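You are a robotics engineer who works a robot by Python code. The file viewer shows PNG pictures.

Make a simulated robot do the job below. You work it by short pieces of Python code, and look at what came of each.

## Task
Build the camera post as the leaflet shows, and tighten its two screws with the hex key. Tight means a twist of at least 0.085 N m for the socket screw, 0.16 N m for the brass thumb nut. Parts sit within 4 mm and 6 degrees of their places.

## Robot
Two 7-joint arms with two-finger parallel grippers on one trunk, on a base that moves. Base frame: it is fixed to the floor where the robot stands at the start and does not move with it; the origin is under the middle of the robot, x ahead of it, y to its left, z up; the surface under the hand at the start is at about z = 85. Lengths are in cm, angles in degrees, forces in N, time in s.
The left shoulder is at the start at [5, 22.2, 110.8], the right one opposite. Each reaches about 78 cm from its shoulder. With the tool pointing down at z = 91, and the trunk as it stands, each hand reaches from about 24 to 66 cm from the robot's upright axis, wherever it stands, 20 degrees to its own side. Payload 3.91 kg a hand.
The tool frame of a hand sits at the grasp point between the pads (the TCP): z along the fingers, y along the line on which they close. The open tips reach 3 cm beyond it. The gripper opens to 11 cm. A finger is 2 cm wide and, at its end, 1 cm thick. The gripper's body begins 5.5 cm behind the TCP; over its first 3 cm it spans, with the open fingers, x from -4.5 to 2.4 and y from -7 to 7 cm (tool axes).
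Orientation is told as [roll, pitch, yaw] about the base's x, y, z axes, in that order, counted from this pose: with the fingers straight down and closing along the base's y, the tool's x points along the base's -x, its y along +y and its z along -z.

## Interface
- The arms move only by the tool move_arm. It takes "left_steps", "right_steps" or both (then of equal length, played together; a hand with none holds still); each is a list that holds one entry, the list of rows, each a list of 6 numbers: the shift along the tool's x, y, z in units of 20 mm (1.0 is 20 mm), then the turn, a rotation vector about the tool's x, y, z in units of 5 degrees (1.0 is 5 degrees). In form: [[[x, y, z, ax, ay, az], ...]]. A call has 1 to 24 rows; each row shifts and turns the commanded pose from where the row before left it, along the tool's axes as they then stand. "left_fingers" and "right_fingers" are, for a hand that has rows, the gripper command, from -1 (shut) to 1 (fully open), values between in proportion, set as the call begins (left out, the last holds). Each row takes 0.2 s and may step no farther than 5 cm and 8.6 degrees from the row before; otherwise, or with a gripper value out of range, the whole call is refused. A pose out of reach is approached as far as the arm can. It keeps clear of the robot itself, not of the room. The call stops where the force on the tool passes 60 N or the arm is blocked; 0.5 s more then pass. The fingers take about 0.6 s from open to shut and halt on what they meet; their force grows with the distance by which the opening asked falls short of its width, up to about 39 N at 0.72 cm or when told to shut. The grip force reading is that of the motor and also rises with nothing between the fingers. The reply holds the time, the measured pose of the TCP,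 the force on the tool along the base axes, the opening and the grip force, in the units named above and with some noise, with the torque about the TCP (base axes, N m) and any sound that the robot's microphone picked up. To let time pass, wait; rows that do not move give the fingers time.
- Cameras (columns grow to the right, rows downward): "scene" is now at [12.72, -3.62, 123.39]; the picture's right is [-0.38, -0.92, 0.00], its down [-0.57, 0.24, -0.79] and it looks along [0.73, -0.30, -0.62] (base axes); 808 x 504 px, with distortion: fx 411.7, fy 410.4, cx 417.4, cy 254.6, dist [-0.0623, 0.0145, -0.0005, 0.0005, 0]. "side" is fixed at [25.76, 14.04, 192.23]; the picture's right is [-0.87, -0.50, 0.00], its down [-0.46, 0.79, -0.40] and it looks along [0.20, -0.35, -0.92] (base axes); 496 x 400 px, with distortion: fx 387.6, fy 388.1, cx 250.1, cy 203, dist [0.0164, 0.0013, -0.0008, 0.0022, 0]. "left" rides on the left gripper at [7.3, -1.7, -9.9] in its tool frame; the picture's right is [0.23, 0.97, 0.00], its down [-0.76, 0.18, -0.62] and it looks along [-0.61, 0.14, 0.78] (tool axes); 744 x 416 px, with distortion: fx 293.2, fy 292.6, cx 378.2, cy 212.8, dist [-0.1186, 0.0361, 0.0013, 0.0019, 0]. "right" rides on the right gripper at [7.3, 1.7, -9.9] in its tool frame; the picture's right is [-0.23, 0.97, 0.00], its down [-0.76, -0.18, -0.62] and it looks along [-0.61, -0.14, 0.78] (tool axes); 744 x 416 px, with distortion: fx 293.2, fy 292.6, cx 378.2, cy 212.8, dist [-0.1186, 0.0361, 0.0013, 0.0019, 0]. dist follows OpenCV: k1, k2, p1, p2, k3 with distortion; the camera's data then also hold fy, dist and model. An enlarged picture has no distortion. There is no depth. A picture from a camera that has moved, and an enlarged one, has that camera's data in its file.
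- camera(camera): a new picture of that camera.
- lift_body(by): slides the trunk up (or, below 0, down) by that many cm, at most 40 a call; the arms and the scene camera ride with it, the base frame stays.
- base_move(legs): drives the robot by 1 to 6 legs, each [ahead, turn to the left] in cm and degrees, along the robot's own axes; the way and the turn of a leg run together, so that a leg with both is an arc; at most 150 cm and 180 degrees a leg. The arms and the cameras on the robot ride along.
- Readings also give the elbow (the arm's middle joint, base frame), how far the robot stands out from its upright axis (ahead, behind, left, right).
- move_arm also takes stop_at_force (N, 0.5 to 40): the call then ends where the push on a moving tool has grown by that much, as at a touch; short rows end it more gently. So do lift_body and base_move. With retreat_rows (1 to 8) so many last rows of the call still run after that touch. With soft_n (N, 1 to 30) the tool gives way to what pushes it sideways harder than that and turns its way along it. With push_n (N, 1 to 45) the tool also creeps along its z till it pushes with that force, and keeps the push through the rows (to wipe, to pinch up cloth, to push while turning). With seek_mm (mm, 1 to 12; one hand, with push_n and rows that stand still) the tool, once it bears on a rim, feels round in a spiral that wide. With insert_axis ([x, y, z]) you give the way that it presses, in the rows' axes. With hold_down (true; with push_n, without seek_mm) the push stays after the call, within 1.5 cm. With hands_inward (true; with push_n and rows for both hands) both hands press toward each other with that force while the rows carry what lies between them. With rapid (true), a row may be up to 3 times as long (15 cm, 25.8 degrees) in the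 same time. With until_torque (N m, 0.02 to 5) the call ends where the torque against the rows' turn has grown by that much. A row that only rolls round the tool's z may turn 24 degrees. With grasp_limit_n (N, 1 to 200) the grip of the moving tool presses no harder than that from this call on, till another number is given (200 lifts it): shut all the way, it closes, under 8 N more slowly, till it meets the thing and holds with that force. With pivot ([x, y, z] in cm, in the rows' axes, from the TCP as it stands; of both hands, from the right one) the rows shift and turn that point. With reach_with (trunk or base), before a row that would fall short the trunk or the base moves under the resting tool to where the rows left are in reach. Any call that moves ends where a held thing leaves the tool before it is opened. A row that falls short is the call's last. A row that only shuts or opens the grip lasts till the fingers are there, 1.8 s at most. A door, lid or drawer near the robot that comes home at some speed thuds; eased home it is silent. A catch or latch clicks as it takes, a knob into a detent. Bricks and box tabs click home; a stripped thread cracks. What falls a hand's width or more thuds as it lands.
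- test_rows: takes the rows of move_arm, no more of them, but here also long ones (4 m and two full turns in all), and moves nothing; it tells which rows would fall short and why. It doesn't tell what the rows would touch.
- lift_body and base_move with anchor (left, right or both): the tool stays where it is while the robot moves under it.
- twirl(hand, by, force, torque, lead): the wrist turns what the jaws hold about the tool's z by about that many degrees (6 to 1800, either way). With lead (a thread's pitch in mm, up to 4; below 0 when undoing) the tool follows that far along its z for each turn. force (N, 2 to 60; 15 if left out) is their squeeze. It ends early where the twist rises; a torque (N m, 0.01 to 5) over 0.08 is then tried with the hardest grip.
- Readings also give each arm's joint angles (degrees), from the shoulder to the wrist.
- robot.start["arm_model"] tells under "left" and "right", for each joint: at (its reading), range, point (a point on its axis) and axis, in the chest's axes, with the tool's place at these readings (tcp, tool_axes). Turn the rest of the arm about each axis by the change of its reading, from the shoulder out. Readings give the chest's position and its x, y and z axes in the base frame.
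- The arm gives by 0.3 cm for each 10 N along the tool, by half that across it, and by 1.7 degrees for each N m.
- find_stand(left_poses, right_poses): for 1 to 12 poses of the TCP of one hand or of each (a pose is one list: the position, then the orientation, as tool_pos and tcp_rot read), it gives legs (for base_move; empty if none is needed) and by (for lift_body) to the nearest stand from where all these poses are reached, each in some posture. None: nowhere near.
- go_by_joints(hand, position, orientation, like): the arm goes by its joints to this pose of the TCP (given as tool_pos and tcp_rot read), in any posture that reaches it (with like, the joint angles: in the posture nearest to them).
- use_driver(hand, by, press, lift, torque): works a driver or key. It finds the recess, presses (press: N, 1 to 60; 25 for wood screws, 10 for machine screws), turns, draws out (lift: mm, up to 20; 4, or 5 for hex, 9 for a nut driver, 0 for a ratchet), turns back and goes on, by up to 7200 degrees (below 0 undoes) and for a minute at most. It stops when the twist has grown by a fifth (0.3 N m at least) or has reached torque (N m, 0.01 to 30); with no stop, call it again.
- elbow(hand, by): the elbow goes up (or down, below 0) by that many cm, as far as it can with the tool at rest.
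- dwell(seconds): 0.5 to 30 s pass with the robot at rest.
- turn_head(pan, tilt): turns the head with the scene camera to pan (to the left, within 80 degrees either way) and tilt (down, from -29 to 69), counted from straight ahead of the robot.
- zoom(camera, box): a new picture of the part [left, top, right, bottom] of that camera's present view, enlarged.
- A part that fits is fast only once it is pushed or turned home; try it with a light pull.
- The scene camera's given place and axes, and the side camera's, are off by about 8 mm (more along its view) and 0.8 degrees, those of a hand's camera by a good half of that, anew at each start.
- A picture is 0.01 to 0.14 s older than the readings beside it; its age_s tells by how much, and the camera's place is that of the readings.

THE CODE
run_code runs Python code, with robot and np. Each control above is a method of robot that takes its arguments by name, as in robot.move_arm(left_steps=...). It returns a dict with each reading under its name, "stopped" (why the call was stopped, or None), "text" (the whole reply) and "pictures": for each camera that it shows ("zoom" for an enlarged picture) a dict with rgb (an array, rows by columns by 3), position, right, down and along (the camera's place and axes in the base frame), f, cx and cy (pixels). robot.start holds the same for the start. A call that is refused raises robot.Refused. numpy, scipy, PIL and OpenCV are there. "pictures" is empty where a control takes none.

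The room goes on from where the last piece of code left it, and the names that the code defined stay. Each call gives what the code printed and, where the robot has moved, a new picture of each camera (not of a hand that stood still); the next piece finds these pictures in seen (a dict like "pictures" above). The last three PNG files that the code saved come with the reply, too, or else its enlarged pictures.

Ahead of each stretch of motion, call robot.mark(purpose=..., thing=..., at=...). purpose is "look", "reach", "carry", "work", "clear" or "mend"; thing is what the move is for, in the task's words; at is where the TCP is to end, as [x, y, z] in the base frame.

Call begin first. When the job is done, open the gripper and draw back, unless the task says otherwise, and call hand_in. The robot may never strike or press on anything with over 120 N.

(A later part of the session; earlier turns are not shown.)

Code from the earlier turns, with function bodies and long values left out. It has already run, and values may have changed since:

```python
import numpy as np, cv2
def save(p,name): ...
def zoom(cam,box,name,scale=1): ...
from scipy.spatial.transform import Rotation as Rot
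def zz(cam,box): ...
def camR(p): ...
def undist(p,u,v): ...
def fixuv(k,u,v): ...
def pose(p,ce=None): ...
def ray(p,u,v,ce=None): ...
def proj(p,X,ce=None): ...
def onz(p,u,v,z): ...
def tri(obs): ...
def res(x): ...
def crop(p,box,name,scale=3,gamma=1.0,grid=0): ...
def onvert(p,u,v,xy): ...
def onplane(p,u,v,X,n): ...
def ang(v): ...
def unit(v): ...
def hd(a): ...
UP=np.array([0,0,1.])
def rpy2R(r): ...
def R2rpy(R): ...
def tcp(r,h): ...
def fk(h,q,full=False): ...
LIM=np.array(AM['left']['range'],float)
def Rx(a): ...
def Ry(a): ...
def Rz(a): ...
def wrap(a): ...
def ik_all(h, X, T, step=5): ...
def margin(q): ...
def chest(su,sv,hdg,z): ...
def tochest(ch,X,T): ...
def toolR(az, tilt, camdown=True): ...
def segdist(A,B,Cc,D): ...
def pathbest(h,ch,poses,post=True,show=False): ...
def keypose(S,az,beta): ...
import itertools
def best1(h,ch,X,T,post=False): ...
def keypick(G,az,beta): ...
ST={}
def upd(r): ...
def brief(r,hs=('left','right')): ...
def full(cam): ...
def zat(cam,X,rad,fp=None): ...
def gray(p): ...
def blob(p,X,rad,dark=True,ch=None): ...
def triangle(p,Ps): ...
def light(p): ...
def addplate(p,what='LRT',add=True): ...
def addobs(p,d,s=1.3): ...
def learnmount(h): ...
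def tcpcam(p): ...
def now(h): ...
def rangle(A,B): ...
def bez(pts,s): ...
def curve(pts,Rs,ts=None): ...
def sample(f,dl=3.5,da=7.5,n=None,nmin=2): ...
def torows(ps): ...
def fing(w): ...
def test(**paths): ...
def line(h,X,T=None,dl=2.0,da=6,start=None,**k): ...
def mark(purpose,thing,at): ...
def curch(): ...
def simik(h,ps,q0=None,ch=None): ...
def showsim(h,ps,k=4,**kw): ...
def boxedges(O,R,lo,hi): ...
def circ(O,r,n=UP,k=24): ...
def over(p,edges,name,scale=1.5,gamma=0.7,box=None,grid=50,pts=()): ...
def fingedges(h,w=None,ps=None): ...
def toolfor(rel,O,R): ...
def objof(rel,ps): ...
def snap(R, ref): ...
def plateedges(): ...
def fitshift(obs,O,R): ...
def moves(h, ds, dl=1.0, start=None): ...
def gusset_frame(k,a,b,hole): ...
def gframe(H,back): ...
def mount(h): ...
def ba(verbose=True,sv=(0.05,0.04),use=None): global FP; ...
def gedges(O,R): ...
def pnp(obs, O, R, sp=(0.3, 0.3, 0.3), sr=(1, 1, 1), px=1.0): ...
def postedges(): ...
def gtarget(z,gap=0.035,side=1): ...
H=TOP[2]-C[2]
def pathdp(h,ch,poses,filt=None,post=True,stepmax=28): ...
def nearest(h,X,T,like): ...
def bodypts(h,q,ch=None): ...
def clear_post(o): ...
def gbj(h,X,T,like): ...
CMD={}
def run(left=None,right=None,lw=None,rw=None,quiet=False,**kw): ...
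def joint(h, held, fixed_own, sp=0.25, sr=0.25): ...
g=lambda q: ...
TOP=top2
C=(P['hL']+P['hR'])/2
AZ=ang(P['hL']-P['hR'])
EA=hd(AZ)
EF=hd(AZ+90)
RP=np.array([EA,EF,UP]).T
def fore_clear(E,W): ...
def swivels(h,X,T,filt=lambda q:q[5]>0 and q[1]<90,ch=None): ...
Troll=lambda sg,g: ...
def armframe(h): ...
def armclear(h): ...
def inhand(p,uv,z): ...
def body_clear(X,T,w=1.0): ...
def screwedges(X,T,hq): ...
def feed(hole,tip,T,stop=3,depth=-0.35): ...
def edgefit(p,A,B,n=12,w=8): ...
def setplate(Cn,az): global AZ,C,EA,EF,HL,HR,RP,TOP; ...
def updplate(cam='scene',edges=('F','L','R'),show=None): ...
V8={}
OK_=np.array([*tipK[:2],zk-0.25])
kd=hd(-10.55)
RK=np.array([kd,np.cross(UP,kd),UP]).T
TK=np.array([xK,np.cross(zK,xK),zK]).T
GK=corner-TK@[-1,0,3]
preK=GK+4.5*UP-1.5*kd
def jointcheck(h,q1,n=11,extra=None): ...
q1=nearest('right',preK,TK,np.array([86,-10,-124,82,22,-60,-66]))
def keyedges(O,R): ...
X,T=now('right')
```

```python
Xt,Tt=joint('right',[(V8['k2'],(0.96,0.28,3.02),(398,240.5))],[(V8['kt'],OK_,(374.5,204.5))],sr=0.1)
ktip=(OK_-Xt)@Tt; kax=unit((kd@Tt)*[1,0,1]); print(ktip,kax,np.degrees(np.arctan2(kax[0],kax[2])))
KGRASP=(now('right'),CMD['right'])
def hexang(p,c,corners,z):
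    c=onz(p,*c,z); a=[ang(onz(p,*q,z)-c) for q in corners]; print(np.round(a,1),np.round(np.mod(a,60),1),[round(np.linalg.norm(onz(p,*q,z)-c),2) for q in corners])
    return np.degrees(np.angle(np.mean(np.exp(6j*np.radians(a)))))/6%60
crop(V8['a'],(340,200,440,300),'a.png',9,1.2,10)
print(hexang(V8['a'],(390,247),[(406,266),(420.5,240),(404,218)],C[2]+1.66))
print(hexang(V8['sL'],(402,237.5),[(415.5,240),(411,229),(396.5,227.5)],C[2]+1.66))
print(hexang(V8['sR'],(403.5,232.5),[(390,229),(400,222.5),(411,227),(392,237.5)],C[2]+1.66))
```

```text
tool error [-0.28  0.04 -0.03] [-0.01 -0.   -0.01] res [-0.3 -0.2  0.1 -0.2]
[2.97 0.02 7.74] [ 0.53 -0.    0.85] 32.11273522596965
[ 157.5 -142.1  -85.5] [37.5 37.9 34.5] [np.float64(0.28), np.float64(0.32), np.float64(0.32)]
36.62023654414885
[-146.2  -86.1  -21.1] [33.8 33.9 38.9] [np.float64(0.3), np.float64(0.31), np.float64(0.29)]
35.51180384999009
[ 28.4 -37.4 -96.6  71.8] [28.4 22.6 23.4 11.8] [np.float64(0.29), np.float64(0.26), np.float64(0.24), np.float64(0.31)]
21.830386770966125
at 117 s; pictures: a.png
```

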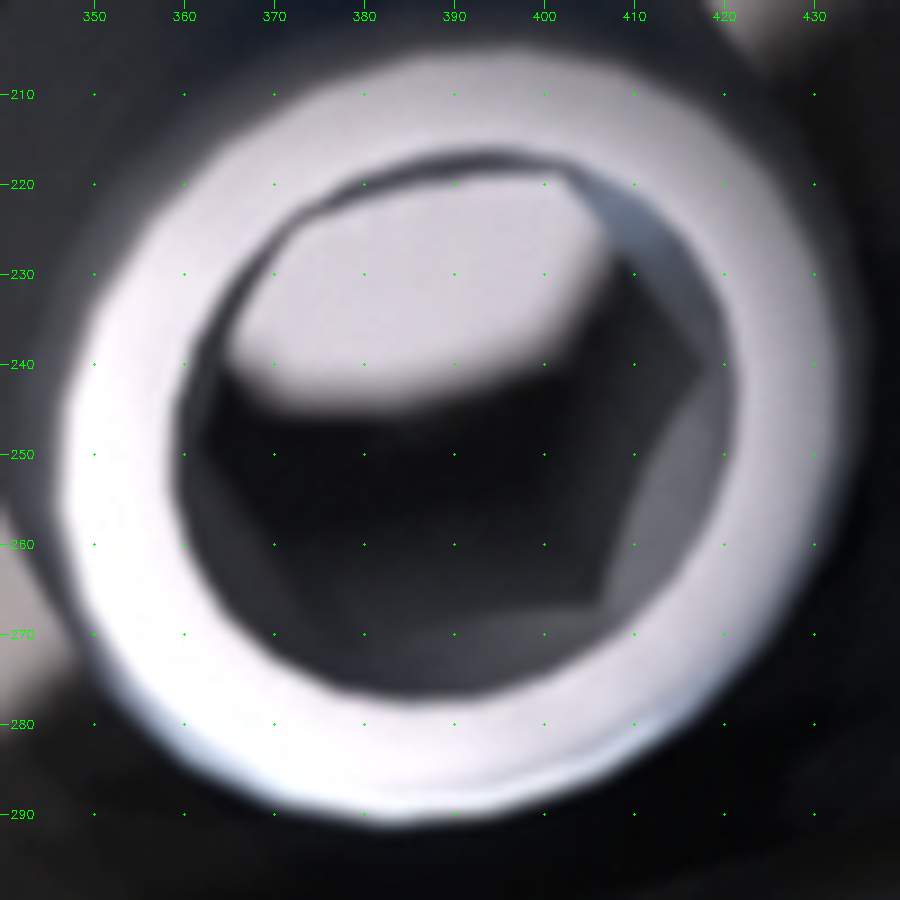

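```python
import inspect
print(now('right'),CMD['right'])
print(C,AZ,HL,HR,TOP)
print(ST.keys())
```

```text
(array([ 60.43, -15.35,  88.  ]), array([[ 0.52, -0.18,  0.83],
       [-0.1 , -0.98, -0.15],
       [ 0.85, -0.  , -0.53]])) (array([ 60.3 , -15.54,  87.99]), array([[ 0.52, -0.18,  0.83],
       [-0.1 , -0.98, -0.16],
       [ 0.85,  0.  , -0.53]]))
[ 35.07 -37.87  86.45] 41.74677000746293 [ 39.18 -34.21  86.45] [ 30.97 -41.53  86.45] [ 35.07 -37.86 107.69]
dict_keys(['stopped', 'text', 'time', 'left_tool_pos', 'left_tcp_rot', 'left_wrist_force', 'left_ft_torque', 'left_opening', 'left_grasp_force', 'left_joint angles', 'left_elbow', 'right_tool_pos', 'right_tcp_rot', 'right_wrist_force', 'right_ft_torque', 'right_opening', 'right_grasp_force', 'right_joint angles', 'right_elbow', 'trunk travel left (down, up)', 'robot x, y, heading', 'stands out', 'chest position', 'chest axes', 'head pan, tilt', 'arm_model', 'cut short', "left joints allow a turn about the tool's z of", 'left_mean force', 'right_mean force', 'stopped in row 9 (left hand)', 'stopped in row 8 (left hand)', "right joints allow a turn about the tool's z of", 'stopped in row 6 (right hand)', 'stopped in row 11 (right hand)'])
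at 117 s; pictures: none, as the robot has not moved
```

```python
ps_={c:full(c) for c in ('scene','side','right')}
for c,p in ps_.items(): over(p,[],'cur_'+c,scale=1.6,gamma=0.8,grid=0)
```

```text
Traceback (most recent call last):
  File "code91", line 2, in <module>
    for c,p in ps_.items(): over(p,[],'cur_'+c,scale=1.6,gamma=0.8,grid=0)
                            ~~~~^^^^^^^^^^^^^^^^^^^^^^^^^^^^^^^^^^^^^^^^^^
  File "code29", line 10, in over
    H,W=p['rgb'].shape[:2]; box=box or (0,0,W,H); crop(p,box,name,scale,gamma,grid); a=np.array(Image.open(name)); b=a.copy()
                                                  ~~~~^^^^^^^^^^^^^^^^^^^^^^^^^^^^^
  File "code10", line 15, in crop
    im.save(name)
    ~~~~~~~^^^^^^
ValueError: unknown file extension:
at 117 s; pictures: none, as the robot has not moved
```

```python
for c,p in ps_.items(): over(p,[],'cur_'+c+'.png',scale=1.6,gamma=0.8,grid=0)
```

```text
at 117 s; pictures: cur_scene.png, cur_side.png, cur_right.png
```

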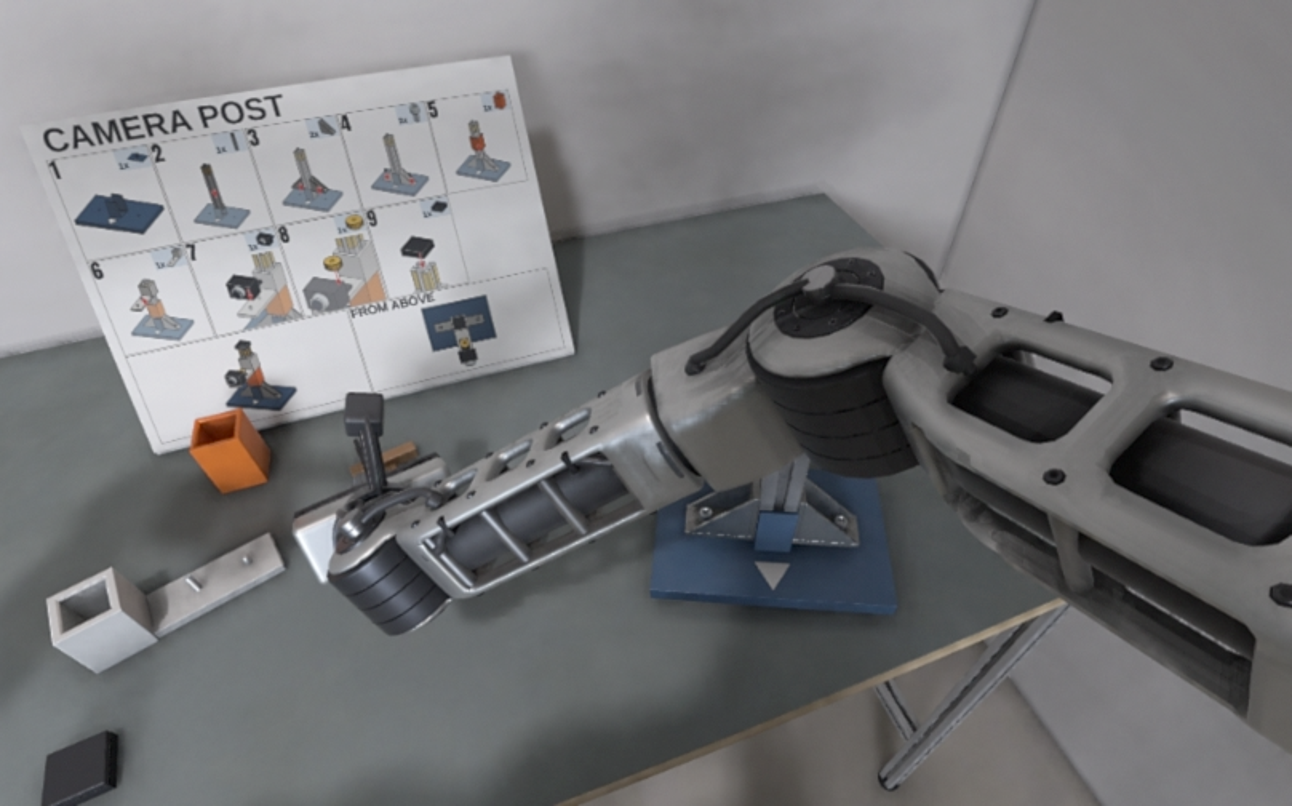

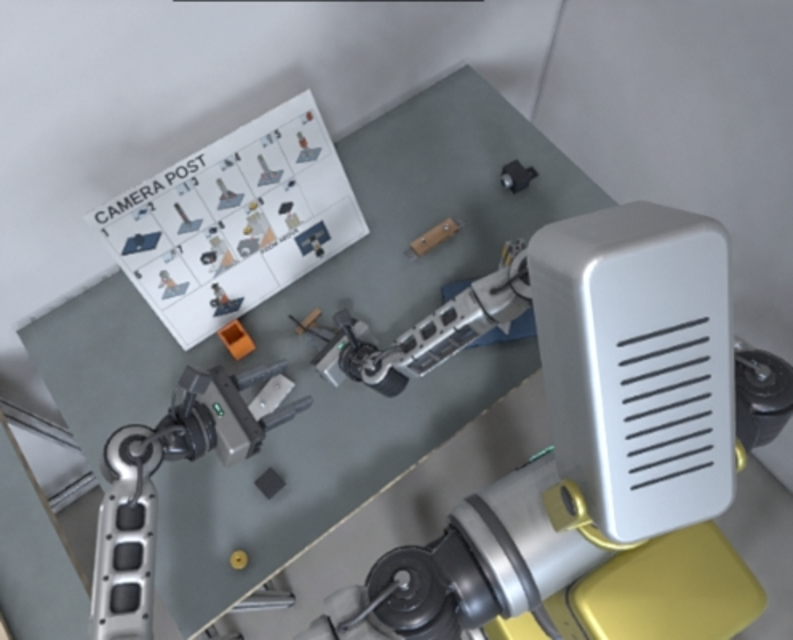

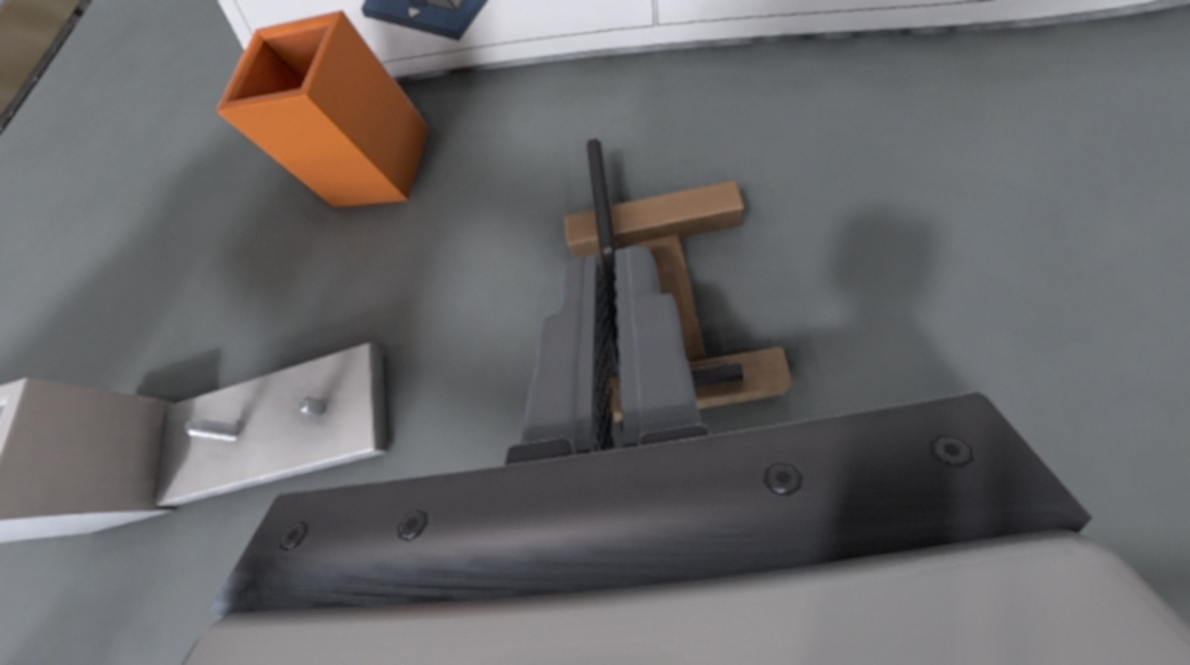

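```python
print(LIM)
X,T=CMD['right']
for up in (5,9,13):
    ps=line('right',X+up*UP-1.5*kd*(up/5),T,start=(X,T))
    o=simik('right',ps); q=o[-1][0]; x,t,pts,axs=fk('right',q,True); ch=curch(); E=ch[0]+ch[1]@pts[3]; W=ch[0]+ch[1]@pts[5]
    print(up,np.round(q),E,fore_clear(E,W))
def kpose(tip,az):
    T=toolR(az,32.1); return tip-T@ktip,T
SL=HL+1.66*UP
for az in (126,66,6,-54,-60):
    Xk,Tk=kpose(SL+2.5*UP,az); print(az,Xk,'body',body_clear(Xk,Tk)); swivels('right',Xk,Tk)
```

```text
[[ -66.  170.]
 [ -23.  147.]
 [-147.  147.]
 [   2.  144.]
 [-164.  164.]
 [-115.  115.]
 [-172.  172.]]
5 [  75.   -4. -110.   83.   13.  -65.  -82.] [ 28.31 -34.98 113.28] 7.418681418776992
9 [  78.   -2. -106.   90.   17.  -70.  -84.] [ 28.27 -36.28 115.16] 8.360706192140515
13 [  82.   -0. -103.   96.   21.  -74.  -86.] [ 28.24 -37.23 117.18] 9.971898874633224
126 [ 38.23 -32.93  98.74] body 1.4490508695666373
   [  11  -17  -24  124  143  112 -155] elbow z 94 axis to post 13.4
   [ 131    0 -146  124 -108   48  -37] elbow z 140 axis to post 13.4
   [ 123   11 -138  124 -111   61  -42] elbow z 136 axis to post 13.4
   [ 113   20 -128  124 -116   73  -48] elbow z 132 axis to post 13.2
   [ 101   26 -115  124 -121   85  -54] elbow z 126 axis to post 12.5
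   [  87   31 -101  124 -128   96  -62] elbow z 120 axis to post 11.4
   [  72   31  -86  124 -136  106  -71] elbow z 113 axis to post 10.2
   [  57   29  -71  124 -147  114  -82] elbow z 107 axis to post 9.6
66 [ 39.81 -32.74  98.74] body 4.034388163983274
   [ 121   -6 -142   95  -65   71  -22] elbow z 135 axis to post 16.0
   [ 113    2 -131   95  -76   81  -18] elbow z 132 axis to post 15.0
   [ 104    8 -120   95  -86   92  -16] elbow z 128 axis to post 13.4
   [  94   13 -108   95  -96  104  -16] elbow z 123 axis to post 11.4
   [  83   15  -95   95 -106  115  -18] elbow z 118 axis to post 9.1
6 [ 40.76 -34.02  98.74] body 3.5105206132246414
   [ 108    3 -137   70  -46   89    9] elbow z 129 axis to post 13.5
   [ 101    8 -124   70  -58   96   15] elbow z 126 axis to post 12.4
   [  94   12 -110   70  -69  104   19] elbow z 123 axis to post 10.9
   [ 85  14 -96  70 -81 112  21] elbow z 119 axis to post 9.2
-54 [ 40.13 -35.49  98.74] body 0.4877378847002425
   [ 107   20 -135   75  -31   77   52] elbow z 129 axis to post 12.1
   [ 100   26 -120   75  -44   83   59] elbow z 125 axis to post 11.7
   [  90   29 -104   75  -57   90   65] elbow z 121 axis to post 10.8
   [ 80  30 -87  75 -68  98  69] elbow z 117 axis to post 9.7
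   [ 70  28 -70  75 -79 107  72] elbow z 113 axis to post 8.3
-60 [ 39.99 -35.58  98.74] body 0.0
   [ 109   22 -137   77  -29   73   56] elbow z 129 axis to post 12.0
   [ 101   28 -122   77  -43   79   63] elbow z 126 axis to post 11.7
   [  91   31 -105   77  -55   86   70] elbow z 122 axis to post 10.9
   [ 80  32 -87  77 -67  95  74] elbow z 117 axis to post 10.0
   [ 70  31 -70  77 -78 104  77] elbow z 113 axis to post 8.7
   [ 60  26 -54  77 -89 113  78] elbow z 109 axis to post 7.2
at 117 s; pictures: none, as the robot has not moved
```

```python
now_left=now('left')[0]
X,T=CMD['right']
ps=line('right',X+10*UP-2.5*kd,T,start=(X,T)); ql=simik('right',ps)[-1][0]
qsave=ST['right_joint angles']
for az,off in ((126,4*EA+7*UP),(126,2*EA+4*UP)):
    Xk,Tk=kpose(SL+off,az); q1=nearest('right',Xk,Tk,np.array([113,20,-128,124,-116,73,-48])); print(az,np.round(q1))
    ST['right_joint angles']=ql; jointcheck('right',q1,extra=ktip); ST['right_joint angles']=qsave
for phi in (-100,-96,-92,-88,-84,-60,0,60,84,88,92,96,100):
    print(phi,round(body_clear(*kpose(SL-0.3*UP,AZ+phi)),2),end='; ')
```

```text
126 [ 117.   15. -121.  118. -105.   76.  -53.]
   [ 58. -15.  98.] tip(plate) [37.1 -4.6 10. ] body 20.8 fore 8.6 elbow [ 28. -36. 115.] toL 17
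   [ 59. -11. 103.] tip(plate) [42.6 -1.2 16.2] body 19.9 fore 9.5 elbow [ 28. -37. 117.] toL 15
   [ 58.  -7. 106.] tip(plate) [45.7  5.  21. ] body 18.7 fore 10.5 elbow [ 28. -38. 119.] toL 13
   [ 55.  -3. 108.] tip(plate) [46.  12.4 23.1] body 17.9 fore 11.5 elbow [ 28. -39. 121.] toL 9
   [ 51.  -1. 108.] tip(plate) [43.8 19.4 22. ] body 17.2 fore 12.6 elbow [ 27. -40. 123.] toL 8
   [ 46.  -2. 106.] tip(plate) [39.4 24.2 18.4] body 16.2 fore 13.6 elbow [ 26. -41. 125.] toL 11
   [ 43.  -4. 103.] tip(plate) [33.4 25.5 13.3] body 15.3 fore 14.5 elbow [ 26. -41. 127.] toL 15
   [ 40.  -9. 100.] tip(plate) [26.8 22.9  8.4] body 15.3 fore 15.4 elbow [ 25. -42. 129.] toL 18
   [ 40. -16.  99.] tip(plate) [20.3 16.9  5.3] body 12.6 fore 16.2 elbow [ 24. -42. 130.] toL 21
   [ 40. -23. 100.] tip(plate) [14.4  8.7  5.2] body 8.0 fore 16.9 elbow [ 23. -43. 132.] toL 24
   [ 41. -30. 103.] tip(plate) [ 9.5 -0.   8.7] body 3.6 fore 17.5 elbow [ 22. -43. 134.] toL 27
126 [ 114.   17. -124.  121. -112.   74.  -50.]
   [ 58. -15.  98.] tip(plate) [37.1 -4.6 10. ] body 20.8 fore 8.6 elbow [ 28. -36. 115.] toL 17
   [ 59. -11. 102.] tip(plate) [42.4 -1.1 15.9] body 19.7 fore 9.3 elbow [ 28. -37. 117.] toL 15
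   [ 58.  -7. 105.] tip(plate) [45.3  5.2 20.2] body 18.4 fore 10.1 elbow [ 28. -38. 119.] toL 13
   [ 55.  -4. 107.] tip(plate) [45.4 12.7 21.8] body 17.3 fore 10.9 elbow [ 27. -39. 121.] toL 10
   [ 50.  -2. 106.] tip(plate) [42.9 19.7 20.3] body 16.4 fore 11.7 elbow [ 27. -40. 122.] toL 10
   [ 45.  -2. 104.] tip(plate) [38.1 24.5 16.3] body 15.1 fore 12.4 elbow [ 26. -41. 124.] toL 14
   [ 41.  -5. 100.] tip(plate) [31.8 25.7 10.9] body 13.8 fore 13.0 elbow [ 25. -42. 126.] toL 16
   [ 39. -10.  98.] tip(plate) [24.8 23.1  5.9] body 13.3 fore 13.5 elbow [ 25. -42. 127.] toL 20
   [ 38. -17.  96.] tip(plate) [18.1 17.   2.6] body 11.4 fore 14.0 elbow [ 24. -43. 129.] toL 23
   [ 39. -25.  97.] tip(plate) [12.2  8.8  2.4] body 6.7 fore 14.4 elbow [ 22. -44. 131.] toL 27
   [ 40. -32. 100.] tip(plate) [ 7.5 -0.   5.7] body 1.8 fore 14.7 elbow [ 21. -44. 132.] toL 30
-100 0.07; -96 0.46; -92 0.85; -88 1.18; -84 1.47; -60 2.41; 0 4.97; 60 2.38; 84 1.47; 88 1.18; 92 0.85; 96 0.46; 100 0.06;
at 117 s; pictures: none, as the robot has not moved
```

```python
def gripcloud(w=0.5,key=False):
    pts=[np.array(q) for q in itertools.product((-2.4,0,2.4),np.linspace(-5.4,5.4,5),(-5.6,-8,-10.5))]+[np.array(q) for q in itertools.product((-4.5,),(-2.5,0,2.5),(-6,-10.5))]
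    pts+=[np.array([3.2*np.cos(t),3.2*np.sin(t),z]) for t in np.linspace(0,6.28,7) for z in(-12,-15,-19,-22)]+[np.array([7.3,0,-9.9])+q for q in itertools.product((-3,2.6),(-3.5,3.5),(-2.8,1.3))]
    pts+=[np.array([x,s*(w/2+1.2),z]) for x in(-1,1) for s in(-1,1) for z in(-4,-2,0,3)]
    if key: pts+=[ktip-kax*t for t in (0,2,4)]
    return np.array(pts)
from scipy.spatial.distance import cdist
Xl,Tl=now('left'); LC=Xl+gripcloud(5)@Tl.T; GCK=gripcloud(0.5,True)
def jpath(h,q0,q1,n=21,cloud=GCK,other=None):
    ch=curch(); out=[]
    for s in np.linspace(0,1,n):
        q=q0+s*(q1-q0); x,t,pts,axs=fk(h,q,True); X=ch[0]+ch[1]@x; T=ch[1]@t; E=ch[0]+ch[1]@pts[3]; W=ch[0]+ch[1]@pts[5]
        c=X+cloud@T.T; d=(c-C)@RP; dp=np.linalg.norm(np.maximum(np.abs(d-[0,0,H/2])-[1.5,1.5,H/2],0),axis=1).min()
        out.append([cdist(c,LC if other is None else other).min(),dp,fore_clear(E,W),c[:,2].min(),*X])
    return np.array(out)
X,T=CMD['right']
Xk,Tk=kpose(SL+2.5*EA+5*UP,126); q1=nearest('right',Xk,Tk,np.array([113,20,-128,124,-116,73,-48]))
for d,az,tilt in (([-2.5,0.5,10],169,57.9),([-10,-2,14],169,50),([-14,-4,16],160,45),([-16,-5,18],150,40),([-14,-8,18],150,40),([-10,-8,18],150,40)):
    T1=toolR(az,tilt,False)
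    ps=sample(curve([X,X+[0,0,6],X+np.array(d)],[T,T1]),2,5); o=simik('right',ps); ql=o[-1][0]
    fc=[]
    for q,e,E in o:
        x,t,pts,axs=fk('right',q,True); ch=curch(); fc.append(fore_clear(E,ch[0]+ch[1]@pts[5]))
    j=jpath('right',ql,q1); print(d,az,tilt,np.round(ql),'err %.1f fore %.1f'%(o[-1][1],min(fc)),'| left %.1f post %.1f fore %.1f zmin %.1f'%tuple(j[:,:4].min(0)),'ymax',j[:,5].max().round())
```

```text
[-2.5, 0.5, 10] 169 57.9 [  79.   -2. -105.   90.   18.  -71.  -85.] err 0.0 fore 7.4 | left 4.2 post 2.1 fore 8.6 zmin 89.4 ymax -1.0
[-10, -2, 14] 169 50 [  87.    8. -102.  112.   31.  -79.  -86.] err 0.0 fore 7.4 | left 1.6 post 2.1 fore 11.8 zmin 90.1 ymax -2.0
[-14, -4, 16] 160 45 [ 88.  11. -97. 119.  40. -91. -81.] err 0.0 fore 7.5 | left 0.8 post 2.1 fore 13.2 zmin 90.4 ymax -2.0
[-16, -5, 18] 150 40 [ 95.  10. -96. 119.  54. -96. -72.] err 0.0 fore 7.7 | left 0.7 post 2.1 fore 15.6 zmin 90.7 ymax -2.0
[-14, -8, 18] 150 40 [ 92.  15. -94. 116.  51. -94. -80.] err 0.0 fore 7.7 | left 0.9 post 2.1 fore 15.1 zmin 90.8 ymax -3.0
[-10, -8, 18] 150 40 [ 89.  11. -91. 106.  49. -92. -86.] err 0.0 fore 7.7 | left 0.7 post 2.1 fore 14.0 zmin 90.8 ymax -3.0
at 117 s; pictures: none, as the robot has not moved
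```

```python
X,T=CMD['right']
Xk,Tk=kpose(SL+2.5*EA+5.5*UP,126); q1=nearest('right',Xk,Tk,np.array([113,20,-128,124,-116,73,-48]))
for d in ([-2.5,0.5,7],[-2.5,0.5,10]):
  ps=sample(curve([X,X+[0,0,4],X+np.array(d)],[T,T]),2,5); o=simik('right',ps); ql=o[-1][0]
  for dl in ([3,8,4],[0,6,8],[3,4,9],[0,10,6],[0,10,0]):
    j=jpath('right',ql,q1,other=LC+dl); ol=simik('left',line('left',Xl+dl,start=(Xl,Tl)))
    print(d,dl,'| left %.1f post %.1f fore %.1f zmin %.1f'%tuple(j[:,:4].min(0)),np.round(ol[-1][0]),round(ol[-1][1],1))
print(np.round(j,1))
pl=full('left'); over(pl,[],'l.png',scale=1.6,gamma=0.8,grid=0,pts=[SL,HR+1.66*UP])
```

```text
[-2.5, 0.5, 7] [3, 8, 4] | left 11.1 post 2.1 fore 7.6 zmin 89.5 [ 66.  98. -59. 104. -22.  81. -78.] 0.0
[-2.5, 0.5, 7] [0, 6, 8] | left 11.4 post 2.1 fore 7.6 zmin 89.5 [ 70.  99. -54. 110. -21.  79. -68.] 0.0
[-2.5, 0.5, 7] [3, 4, 9] | left 11.3 post 2.1 fore 7.6 zmin 89.5 [ 72.  90. -52. 103. -26.  81. -63.] 0.0
[-2.5, 0.5, 7] [0, 10, 6] | left 13.7 post 2.1 fore 7.6 zmin 89.5 [ 68. 105. -59. 109. -18.  83. -78.] 0.0
[-2.5, 0.5, 7] [0, 10, 0] | left 8.2 post 2.1 fore 7.6 zmin 89.5 [ 63. 106. -67. 110. -19.  78. -90.] 0.0
[-2.5, 0.5, 10] [3, 8, 4] | left 8.4 post 2.1 fore 8.6 zmin 89.9 [ 66.  98. -59. 104. -22.  81. -78.] 0.0
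[-2.5, 0.5, 10] [0, 6, 8] | left 10.5 post 2.1 fore 8.6 zmin 89.9 [ 70.  99. -54. 110. -21.  79. -68.] 0.0
[-2.5, 0.5, 10] [3, 4, 9] | left 10.3 post 2.1 fore 8.6 zmin 89.9 [ 72.  90. -52. 103. -26.  81. -63.] 0.0
[-2.5, 0.5, 10] [0, 10, 6] | left 11.3 post 2.1 fore 8.6 zmin 89.9 [ 68. 105. -59. 109. -18.  83. -78.] 0.0
[-2.5, 0.5, 10] [0, 10, 0] | left 5.6 post 2.1 fore 8.6 zmin 89.9 [ 63. 106. -67. 110. -19.  78. -90.] 0.0
[[ 17.3  20.8   8.6  95.6  57.8 -15.   98. ]
 [ 16.5  20.7   9.   98.   58.8 -13.2 100.3]
 [ 15.1  19.7   9.4 100.2  59.2 -11.2 102.4]
 [ 13.5  18.8   9.9 101.6  58.9  -9.2 104.3]
 [ 12.3  17.9  10.3 102.7  58.   -7.1 105.8]
 [ 11.9  17.3  10.8 103.4  56.6  -5.3 106.9]
 [  9.4  16.7  11.2 103.8  54.7  -3.7 107.4]
 [  6.4  16.4  11.7 103.8  52.6  -2.5 107.4]
 [  5.6  15.9  12.1 103.6  50.2  -1.7 106.9]
 [  7.8  15.2  12.6 103.2  47.8  -1.6 105.9]
 [ 10.2  14.6  13.  102.   45.6  -2.1 104.7]
 [ 13.3  14.3  13.4 100.2  43.5  -3.2 103.2]
 [ 15.9  14.2  13.7  98.4  41.7  -5.  101.6]
 [ 17.1  14.3  14.1  95.9  40.3  -7.3 100.1]
 [ 18.9  14.4  14.4  93.6  39.3 -10.1  98.8]
 [ 20.9  13.9  14.7  91.6  38.7 -13.4  97.9]
 [ 23.2  11.7  15.   90.4  38.5 -16.9  97.5]
 [ 25.1   9.6  15.3  89.9  38.6 -20.6  97.6]
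 [ 26.9   7.   15.5  90.2  39.  -24.3  98.4]
 [ 28.8   4.4  15.7  91.5  39.5 -27.9  99.7]
 [ 30.6   2.1  15.9  93.6  40.1 -31.3 101.7]]
at 117 s; pictures: l.png
```

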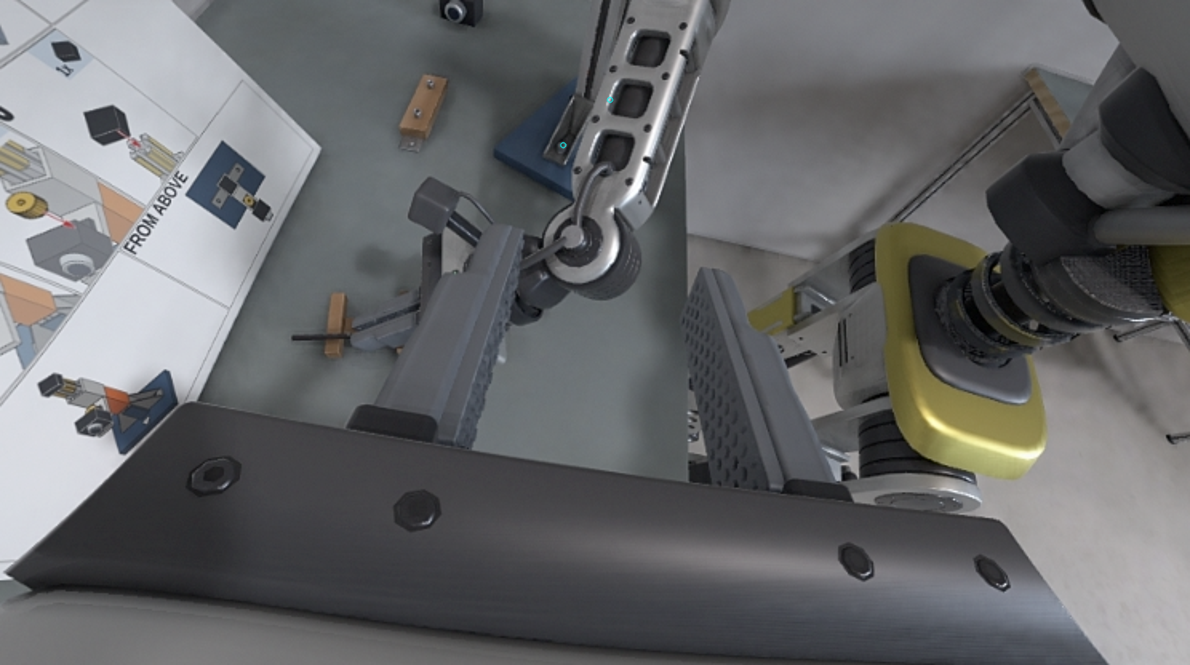

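```python
X,T=CMD['right']
pr=sample(curve([X,X+[0,0,4],X+np.array([-2.5,0.5,7])],[T,T]),1.5,5,n=7)
pl=sample(curve([Xl,Xl+[3,4,9]],[Tl,Tl]),2.5,5,n=7)
print(test(left=pl,right=pr))
mark('carry','hex key',pr[-1][0])
r=run(left=pl,right=pr); armclear('right')
X,T=now('right')
p=zat('right',[X+T@[2.9,0,7.7]],0.8); over(p,[],'a.png',scale=1.5,gamma=0.6,pts=[X+T@ktip])
print(proj(p,X+T@ktip), proj(V8['kt'],(lambda a:a[0]+a[1]@ktip)(tcpcam(V8['kt']))))
p2=zat('left',[X+T@ktip,X+T@(ktip-9.2*kax)],2); over(p2,[(X+T@ktip,X+T@(ktip-9.2*kax))],'b.png',scale=1.5,gamma=0.6)
```

```text
every row is in reach
t 118.5 stopped None
  left [54.92, 5.14, 124.29] [-0.1, 65.0, 65.2] F [0.0, -0.3, 0.1] M [0.01, 0.01, 0.0] open 5.0 0.0 q [71.4, 89.4, -51.0, 103.1, -26.1, 81.0, -63.1]
  right [57.84, -15.04, 94.99] [-0.4, 57.8, 169.0] F [0.4, 0.6, 0.7] M [0.02, -0.01, -0.01] open 0.44 39.1 q [82.2, -5.2, -114.3, 87.3, 18.8, -65.8, -76.0]
   ["left joints allow a turn about the tool's z of: [110.0, -230.0]", "right joints allow a turn about the tool's z of: [200.0, -120.0]"]
   actual-cmd [0.04 0.21 0.09] [ 0.08  0.02 -0.05]
   actual-cmd [0.18 0.14 0.  ] [ 0.28  0.02 -0.  ]
  elbow [ 29.16 -35.07 116.83] forearm axis to post 9.2
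[374.68 204.22] [374.68 204.22]
at 118 s; pictures: scene, right, left, side, a.png, b.png
```

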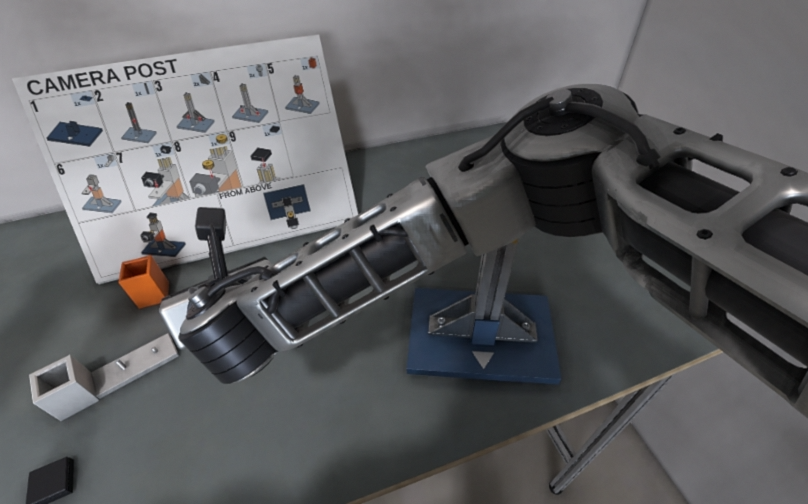

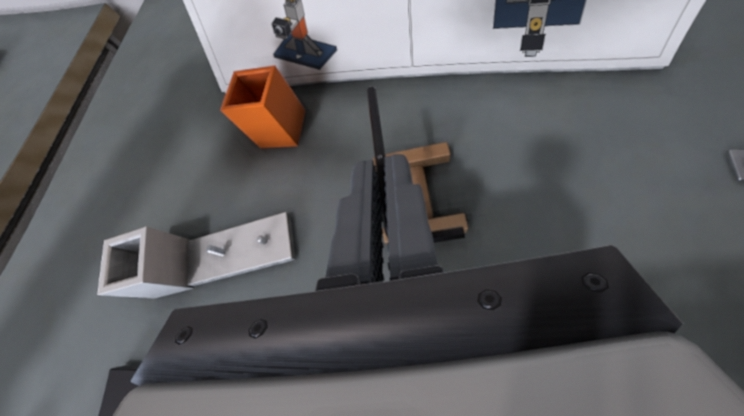

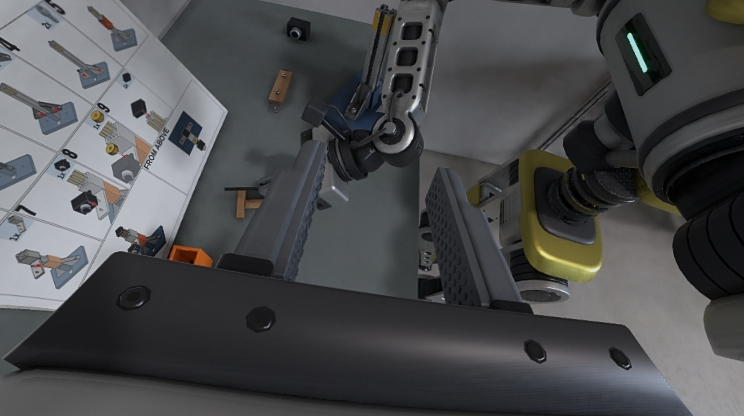

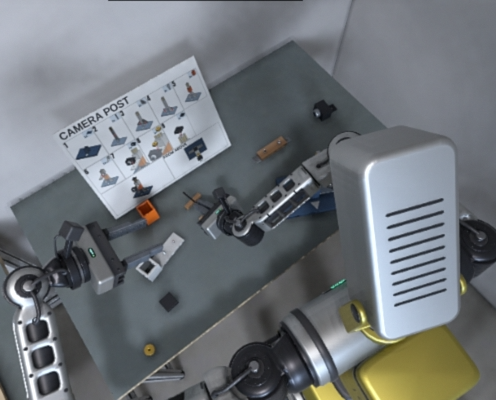

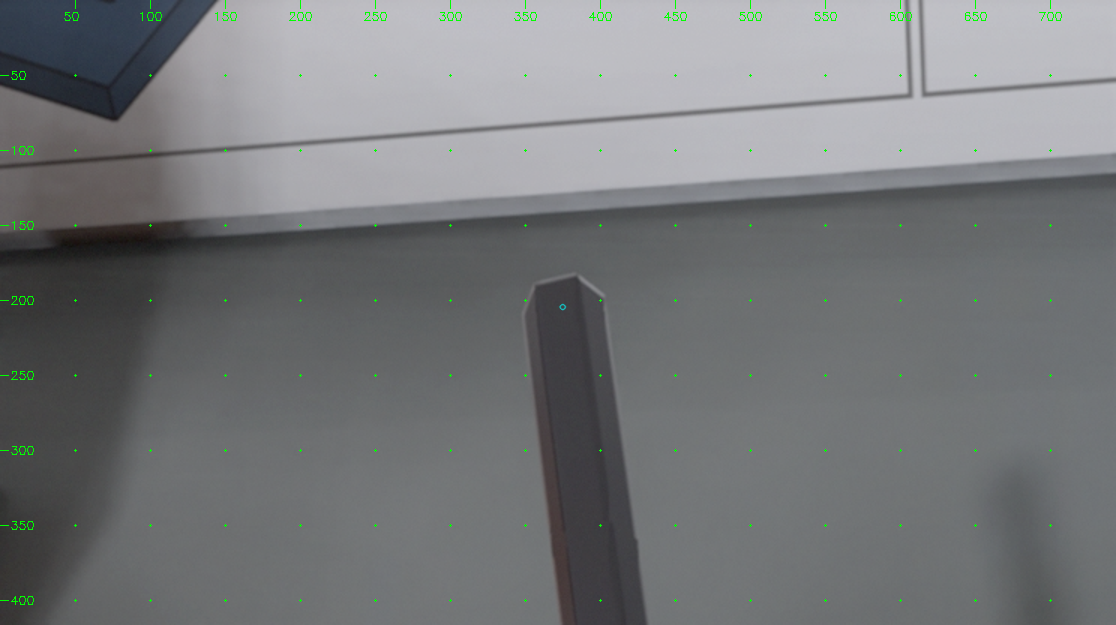

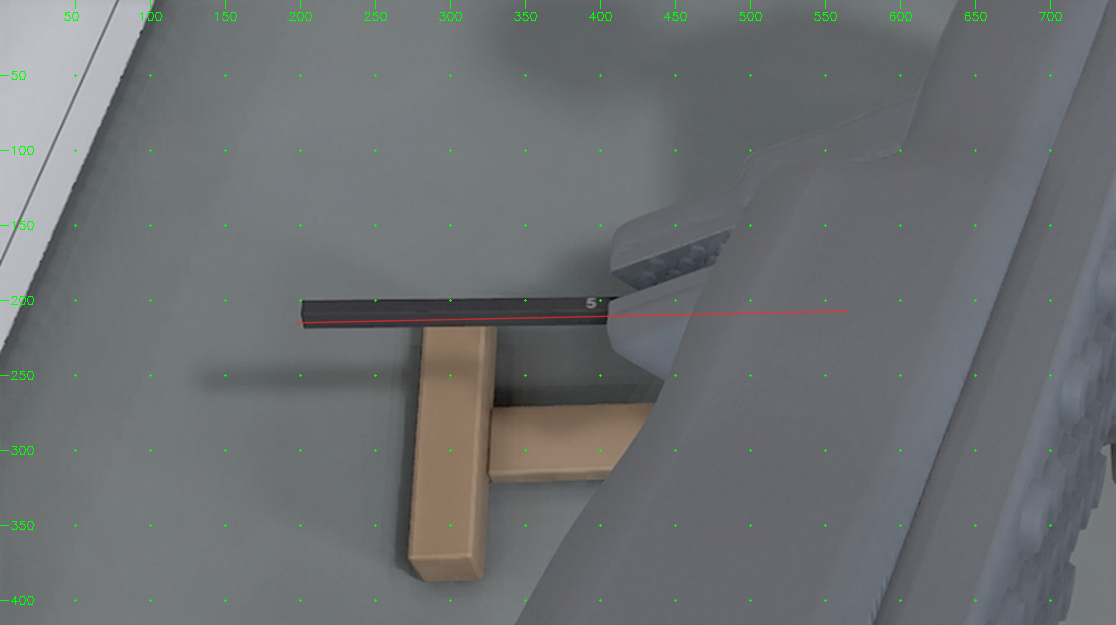

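```python
Xl,Tl=now('left'); LC=Xl+gripcloud(5)@Tl.T
Xk,Tk=kpose(SL+1.5*EA+1.0*EF+4.5*UP,126); q1=nearest('right',Xk,Tk,np.array([113,20,-128,124,-116,73,-48]))
j=jpath('right',np.array(ST['right_joint angles']),q1); print(np.round(q1)); print(np.round(j[::2],1))
print(EA,EF,ang(EF))
assert j[:,0].min()>7 and j[:,1].min()>2 and j[:,2].min()>7 and j[:,3].min()>88.3
mark('carry','hex key',Xk)
r=gbj('right',Xk,Tk,q1); CMD['right']=(Xk,Tk); armclear('right')
```

```text
[ 115.   18. -124.  123. -111.   75.  -48.]
[[ 17.5  20.9   9.2  92.4  57.9 -15.   94.9]
 [ 15.   19.4   9.8  96.4  58.8 -11.   98.6]
 [ 12.9  17.5  10.4  98.9  57.2  -7.  101.3]
 [ 12.1  16.1  11.  100.   53.7  -3.9 102.6]
 [ 13.2  15.1  11.7 100.   48.9  -2.5 102.3]
 [ 14.   13.6  12.3  97.9  44.1  -3.4 100.6]
 [ 17.4  13.1  13.   94.7  40.2  -6.6  98.4]
 [ 21.4  13.5  13.6  90.8  37.7 -11.8  96.5]
 [ 25.2  10.8  14.2  88.6  36.9 -18.2  95.9]
 [ 27.9   6.8  14.9  89.   37.4 -25.   97.2]
 [ 28.9   2.6  15.5  92.6  38.7 -31.2 100.7]]
[0.75 0.67 0.  ] [-0.67  0.75  0.  ] 131.74677000746294
Traceback (most recent call last):
  File "code98", line 7, in <module>
    r=gbj('right',Xk,Tk,q1); CMD['right']=(Xk,Tk); armclear('right')
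  File "code57", line 5, in gbj
    r=upd(robot.go_by_joints(hand=h,position=[float(x) for x in X],orientation=[float(x) for x in R2rpy(T)],like=[float(x) for x in like])); brief(r,[h]); return r
          ~~~~~~~~~~~~~~~~~~^^^^^^^^^^^^^^^^^^^^^^^^^^^^^^^^^^^^^^^^^^^^^^^^^^^^^^^^^^^^^^^^^^^^^^^^^^^^^^^^^^^^^^^^^^^^^^^^^^^^^^^^^^^^^^
Refused: it found no way there; nothing moved
at 118 s; pictures: scene, side
```

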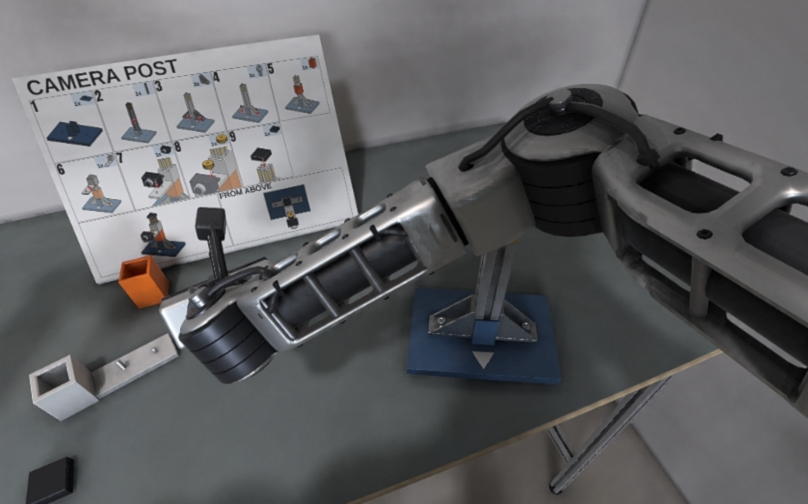

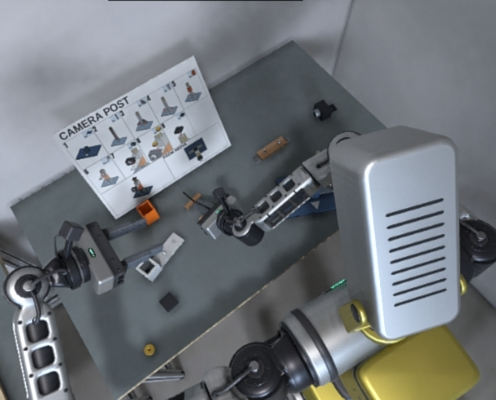

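```python
q0=np.array(ST['right_joint angles']); ch=curch()
for s in (0.7,0.8):
    q=q0+s*(q1-q0); x,t=fk('right',q)[:2]; Xm=ch[0]+ch[1]@x+[2,0,4]; Tm=ch[1]@t
    qm=nearest('right',Xm,Tm,q); j=jpath('right',q0,qm)
    P3=j[:,4:]; u=unit(P3[-1]-P3[0]); dev=np.linalg.norm(np.cross(P3-P3[0],u),axis=1).max()
    print(s,Xm,R2rpy(Tm),np.round(qm),'left %.1f post %.1f fore %.1f zmin %.1f'%tuple(j[:,:4].min(0)),'dev',dev)
    Xh,Th=kpose(SL+1.5*UP,126)
    ps=sample(curve([Xm,Xh+2*EA+3*EF+5*UP,Xh+2*UP,Xh],[Tm,Th,Th],[0,0.7,1]),2.5,7)
    showsim('right',ps,q0=qm,k=3); print([round(body_clear(*p_),1) for p_ in ps]); print([round((p_[0]+GCK@p_[1].T)[:,2].min(),1) for p_ in ps])
```

```text
0.7 [ 39.68 -11.77 100.5 ] [ 14.46  23.55 -64.61] [ 106.   12. -114.  109.  -67.   41.  -60.] left 10.9 post 14.7 fore 9.2 zmin 92.4 dev 13.35779879664372
   0 [ 106   12 -114  109  -67   41  -60] err 0.0 elbow [ 24. -43. 129.]
   3 [ 112   17 -118  113  -70   46  -62] err 0.0 elbow [ 22. -44. 132.]
   6 [ 120   20 -125  118  -82   51  -60] err 0.0 elbow [ 19. -44. 135.]
   9 [ 120   18 -128  123 -102   63  -50] err 0.0 elbow [ 20. -44. 135.]
   12 [ 111   19 -128  123 -117   73  -47] err 0.0 elbow [ 21. -45. 131.]
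[np.float64(15.0), np.float64(14.1), np.float64(12.2), np.float64(10.5), np.float64(8.9), np.float64(7.4), np.float64(5.9), np.float64(4.5), np.float64(3.4), np.float64(2.8), np.float64(2.5), np.float64(1.7), np.float64(1.4)]
[np.float64(94.8), np.float64(94.8), np.float64(94.6), np.float64(94.5), np.float64(94.2), np.float64(93.9), np.float64(93.4), np.float64(93.0), np.float64(92.5), np.float64(92.1), np.float64(91.7), np.float64(90.6), np.float64(89.6)]
0.8 [ 38.85 -18.2   99.88] [  8.7    6.11 -59.81] [ 111.   14. -117.  113.  -77.   52.  -60.] left 11.1 post 11.2 fore 9.2 zmin 92.4 dev 15.555164007792632
   0 [ 111   14 -117  113  -77   52  -60] err 0.0 elbow [ 23. -43. 131.]
   3 [ 117   18 -122  117  -83   55  -60] err 0.0 elbow [ 21. -44. 134.]
   6 [ 119   18 -127  123 -102   64  -52] err 0.0 elbow [ 20. -44. 135.]
   9 [ 111   20 -128  123 -118   74  -47] err 0.0 elbow [ 21. -45. 131.]
[np.float64(11.2), np.float64(10.5), np.float64(8.9), np.float64(7.2), np.float64(5.3), np.float64(3.8), np.float64(2.9), np.float64(2.5), np.float64(1.7), np.float64(1.4)]
[np.float64(92.6), np.float64(92.7), np.float64(92.9), np.float64(93.0), np.float64(93.0), np.float64(92.7), np.float64(92.3), np.float64(91.7), np.float64(90.6), np.float64(89.6)]
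at 118 s; pictures: none, as the robot has not moved
```

```python
s=0.7
q=q0+s*(q1-q0); x,t=fk('right',q)[:2]; Xm=ch[0]+ch[1]@x+[2,0,4]; Tm=ch[1]@t
qm=nearest('right',Xm,Tm,q)
Xh,Th=kpose(SL+1.5*UP+0.3*EA,126)
mark('carry','hex key',Xh)
r=gbj('right',Xm,Tm,qm); CMD['right']=now('right'); armclear('right')
Xm,Tm=CMD['right']
ps=sample(curve([Xm,Xh+2*EA+3*EF+5*UP,Xh+2*UP+0.7*EA,Xh],[Tm,Th,Th],[0,0.7,1]),2.5,7)
tt=test(right=ps); print(tt); showsim('right',ps,k=3)
if tt.startswith('every') and ST['right_joint angles'][5]>20:
    r=run(right=ps); armclear('right')
```

```text
Traceback (most recent call last):
  File "code100", line 6, in <module>
    r=gbj('right',Xm,Tm,qm); CMD['right']=now('right'); armclear('right')
  File "code57", line 5, in gbj
    r=upd(robot.go_by_joints(hand=h,position=[float(x) for x in X],orientation=[float(x) for x in R2rpy(T)],like=[float(x) for x in like])); brief(r,[h]); return r
          ~~~~~~~~~~~~~~~~~~^^^^^^^^^^^^^^^^^^^^^^^^^^^^^^^^^^^^^^^^^^^^^^^^^^^^^^^^^^^^^^^^^^^^^^^^^^^^^^^^^^^^^^^^^^^^^^^^^^^^^^^^^^^^^^
Refused: it found no way there; nothing moved
at 118 s; pictures: scene, side
```

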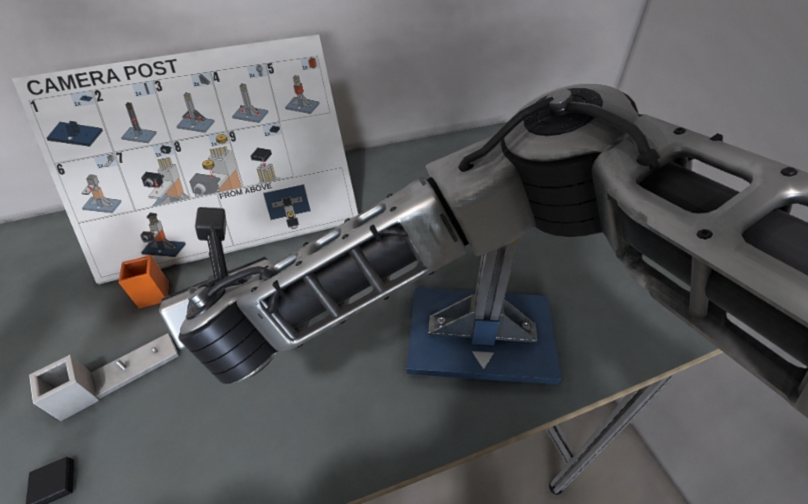

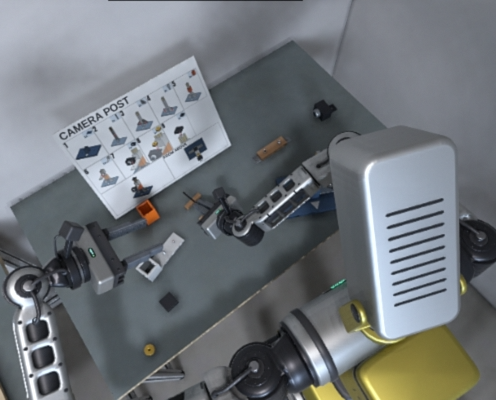

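```python
def jposes(h,qa,qb,n=12):
    ch=curch(); out=[]
    for s in np.linspace(0,1,n+1):
        x,t=fk(h,qa+s*(qb-qa))[:2]; out.append((ch[0]+ch[1]@x,ch[1]@t))
    return out
pa=jposes('right',q0,qm,12)
print(test(right=pa))
pb=sample(curve([Xm,Xh+2*EA+3*EF+5*UP,Xh+2*UP+0.7*EA,Xh],[Tm,Th,Th],[0,0.7,1]),n=5)
pc=[kpose(SL+1.5*UP,a) for a in np.linspace(126,-54,7)]
print(test(right=pa+pb[1:]+pc[1:]))
showsim('right',jposes('right',q0,qm,24),k=2)
print(ST['chest position'],ST['trunk travel left (down, up)'])
```

```text
every row is in reach
every row is in reach
   0 [  81   -5 -113   87   18  -66  -77] err 0.0 elbow [ 29. -35. 116.]
   2 [  82   -3 -112   89   11  -57  -78] err 0.0 elbow [ 29. -36. 117.]
   4 [  82   -1 -110   91    4  -48  -79] err 0.0 elbow [ 28. -37. 117.]
   6 [  84    1 -109   93   -1  -39  -80] err 0.0 elbow [ 28. -38. 118.]
   8 [  85    3 -109   95   -5  -29  -81] err 0.0 elbow [ 28. -39. 119.]
   10 [  88    4 -109   96   -8  -20  -83] err 0.0 elbow [ 27. -39. 120.]
   12 [  91    5 -111   98  -10  -11  -85] err 0.0 elbow [ 27. -40. 121.]
   14 [  95    5 -113  100  -12   -3  -87] err 0.0 elbow [ 27. -40. 123.]
   16 [ 100    6 -116  102  -13    4  -89] err 0.0 elbow [ 27. -40. 126.]
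   18 [ 106    5 -120  104  -15   11  -90] err 0.0 elbow [ 26. -40. 129.]
   20 [ 112    4 -124  106  -18   17  -91] err 0.0 elbow [ 26. -39. 132.]
   22 [ 118    2 -128  108  -22   21  -90] err 0.0 elbow [ 25. -38. 134.]
   24 [ 123    1 -132  109  -29   25  -87] err 0.0 elbow [ 24. -36. 137.]
[8.92, -2.42, 121.65] [-45.8, 2.4]
at 118 s; pictures: scene, side
```

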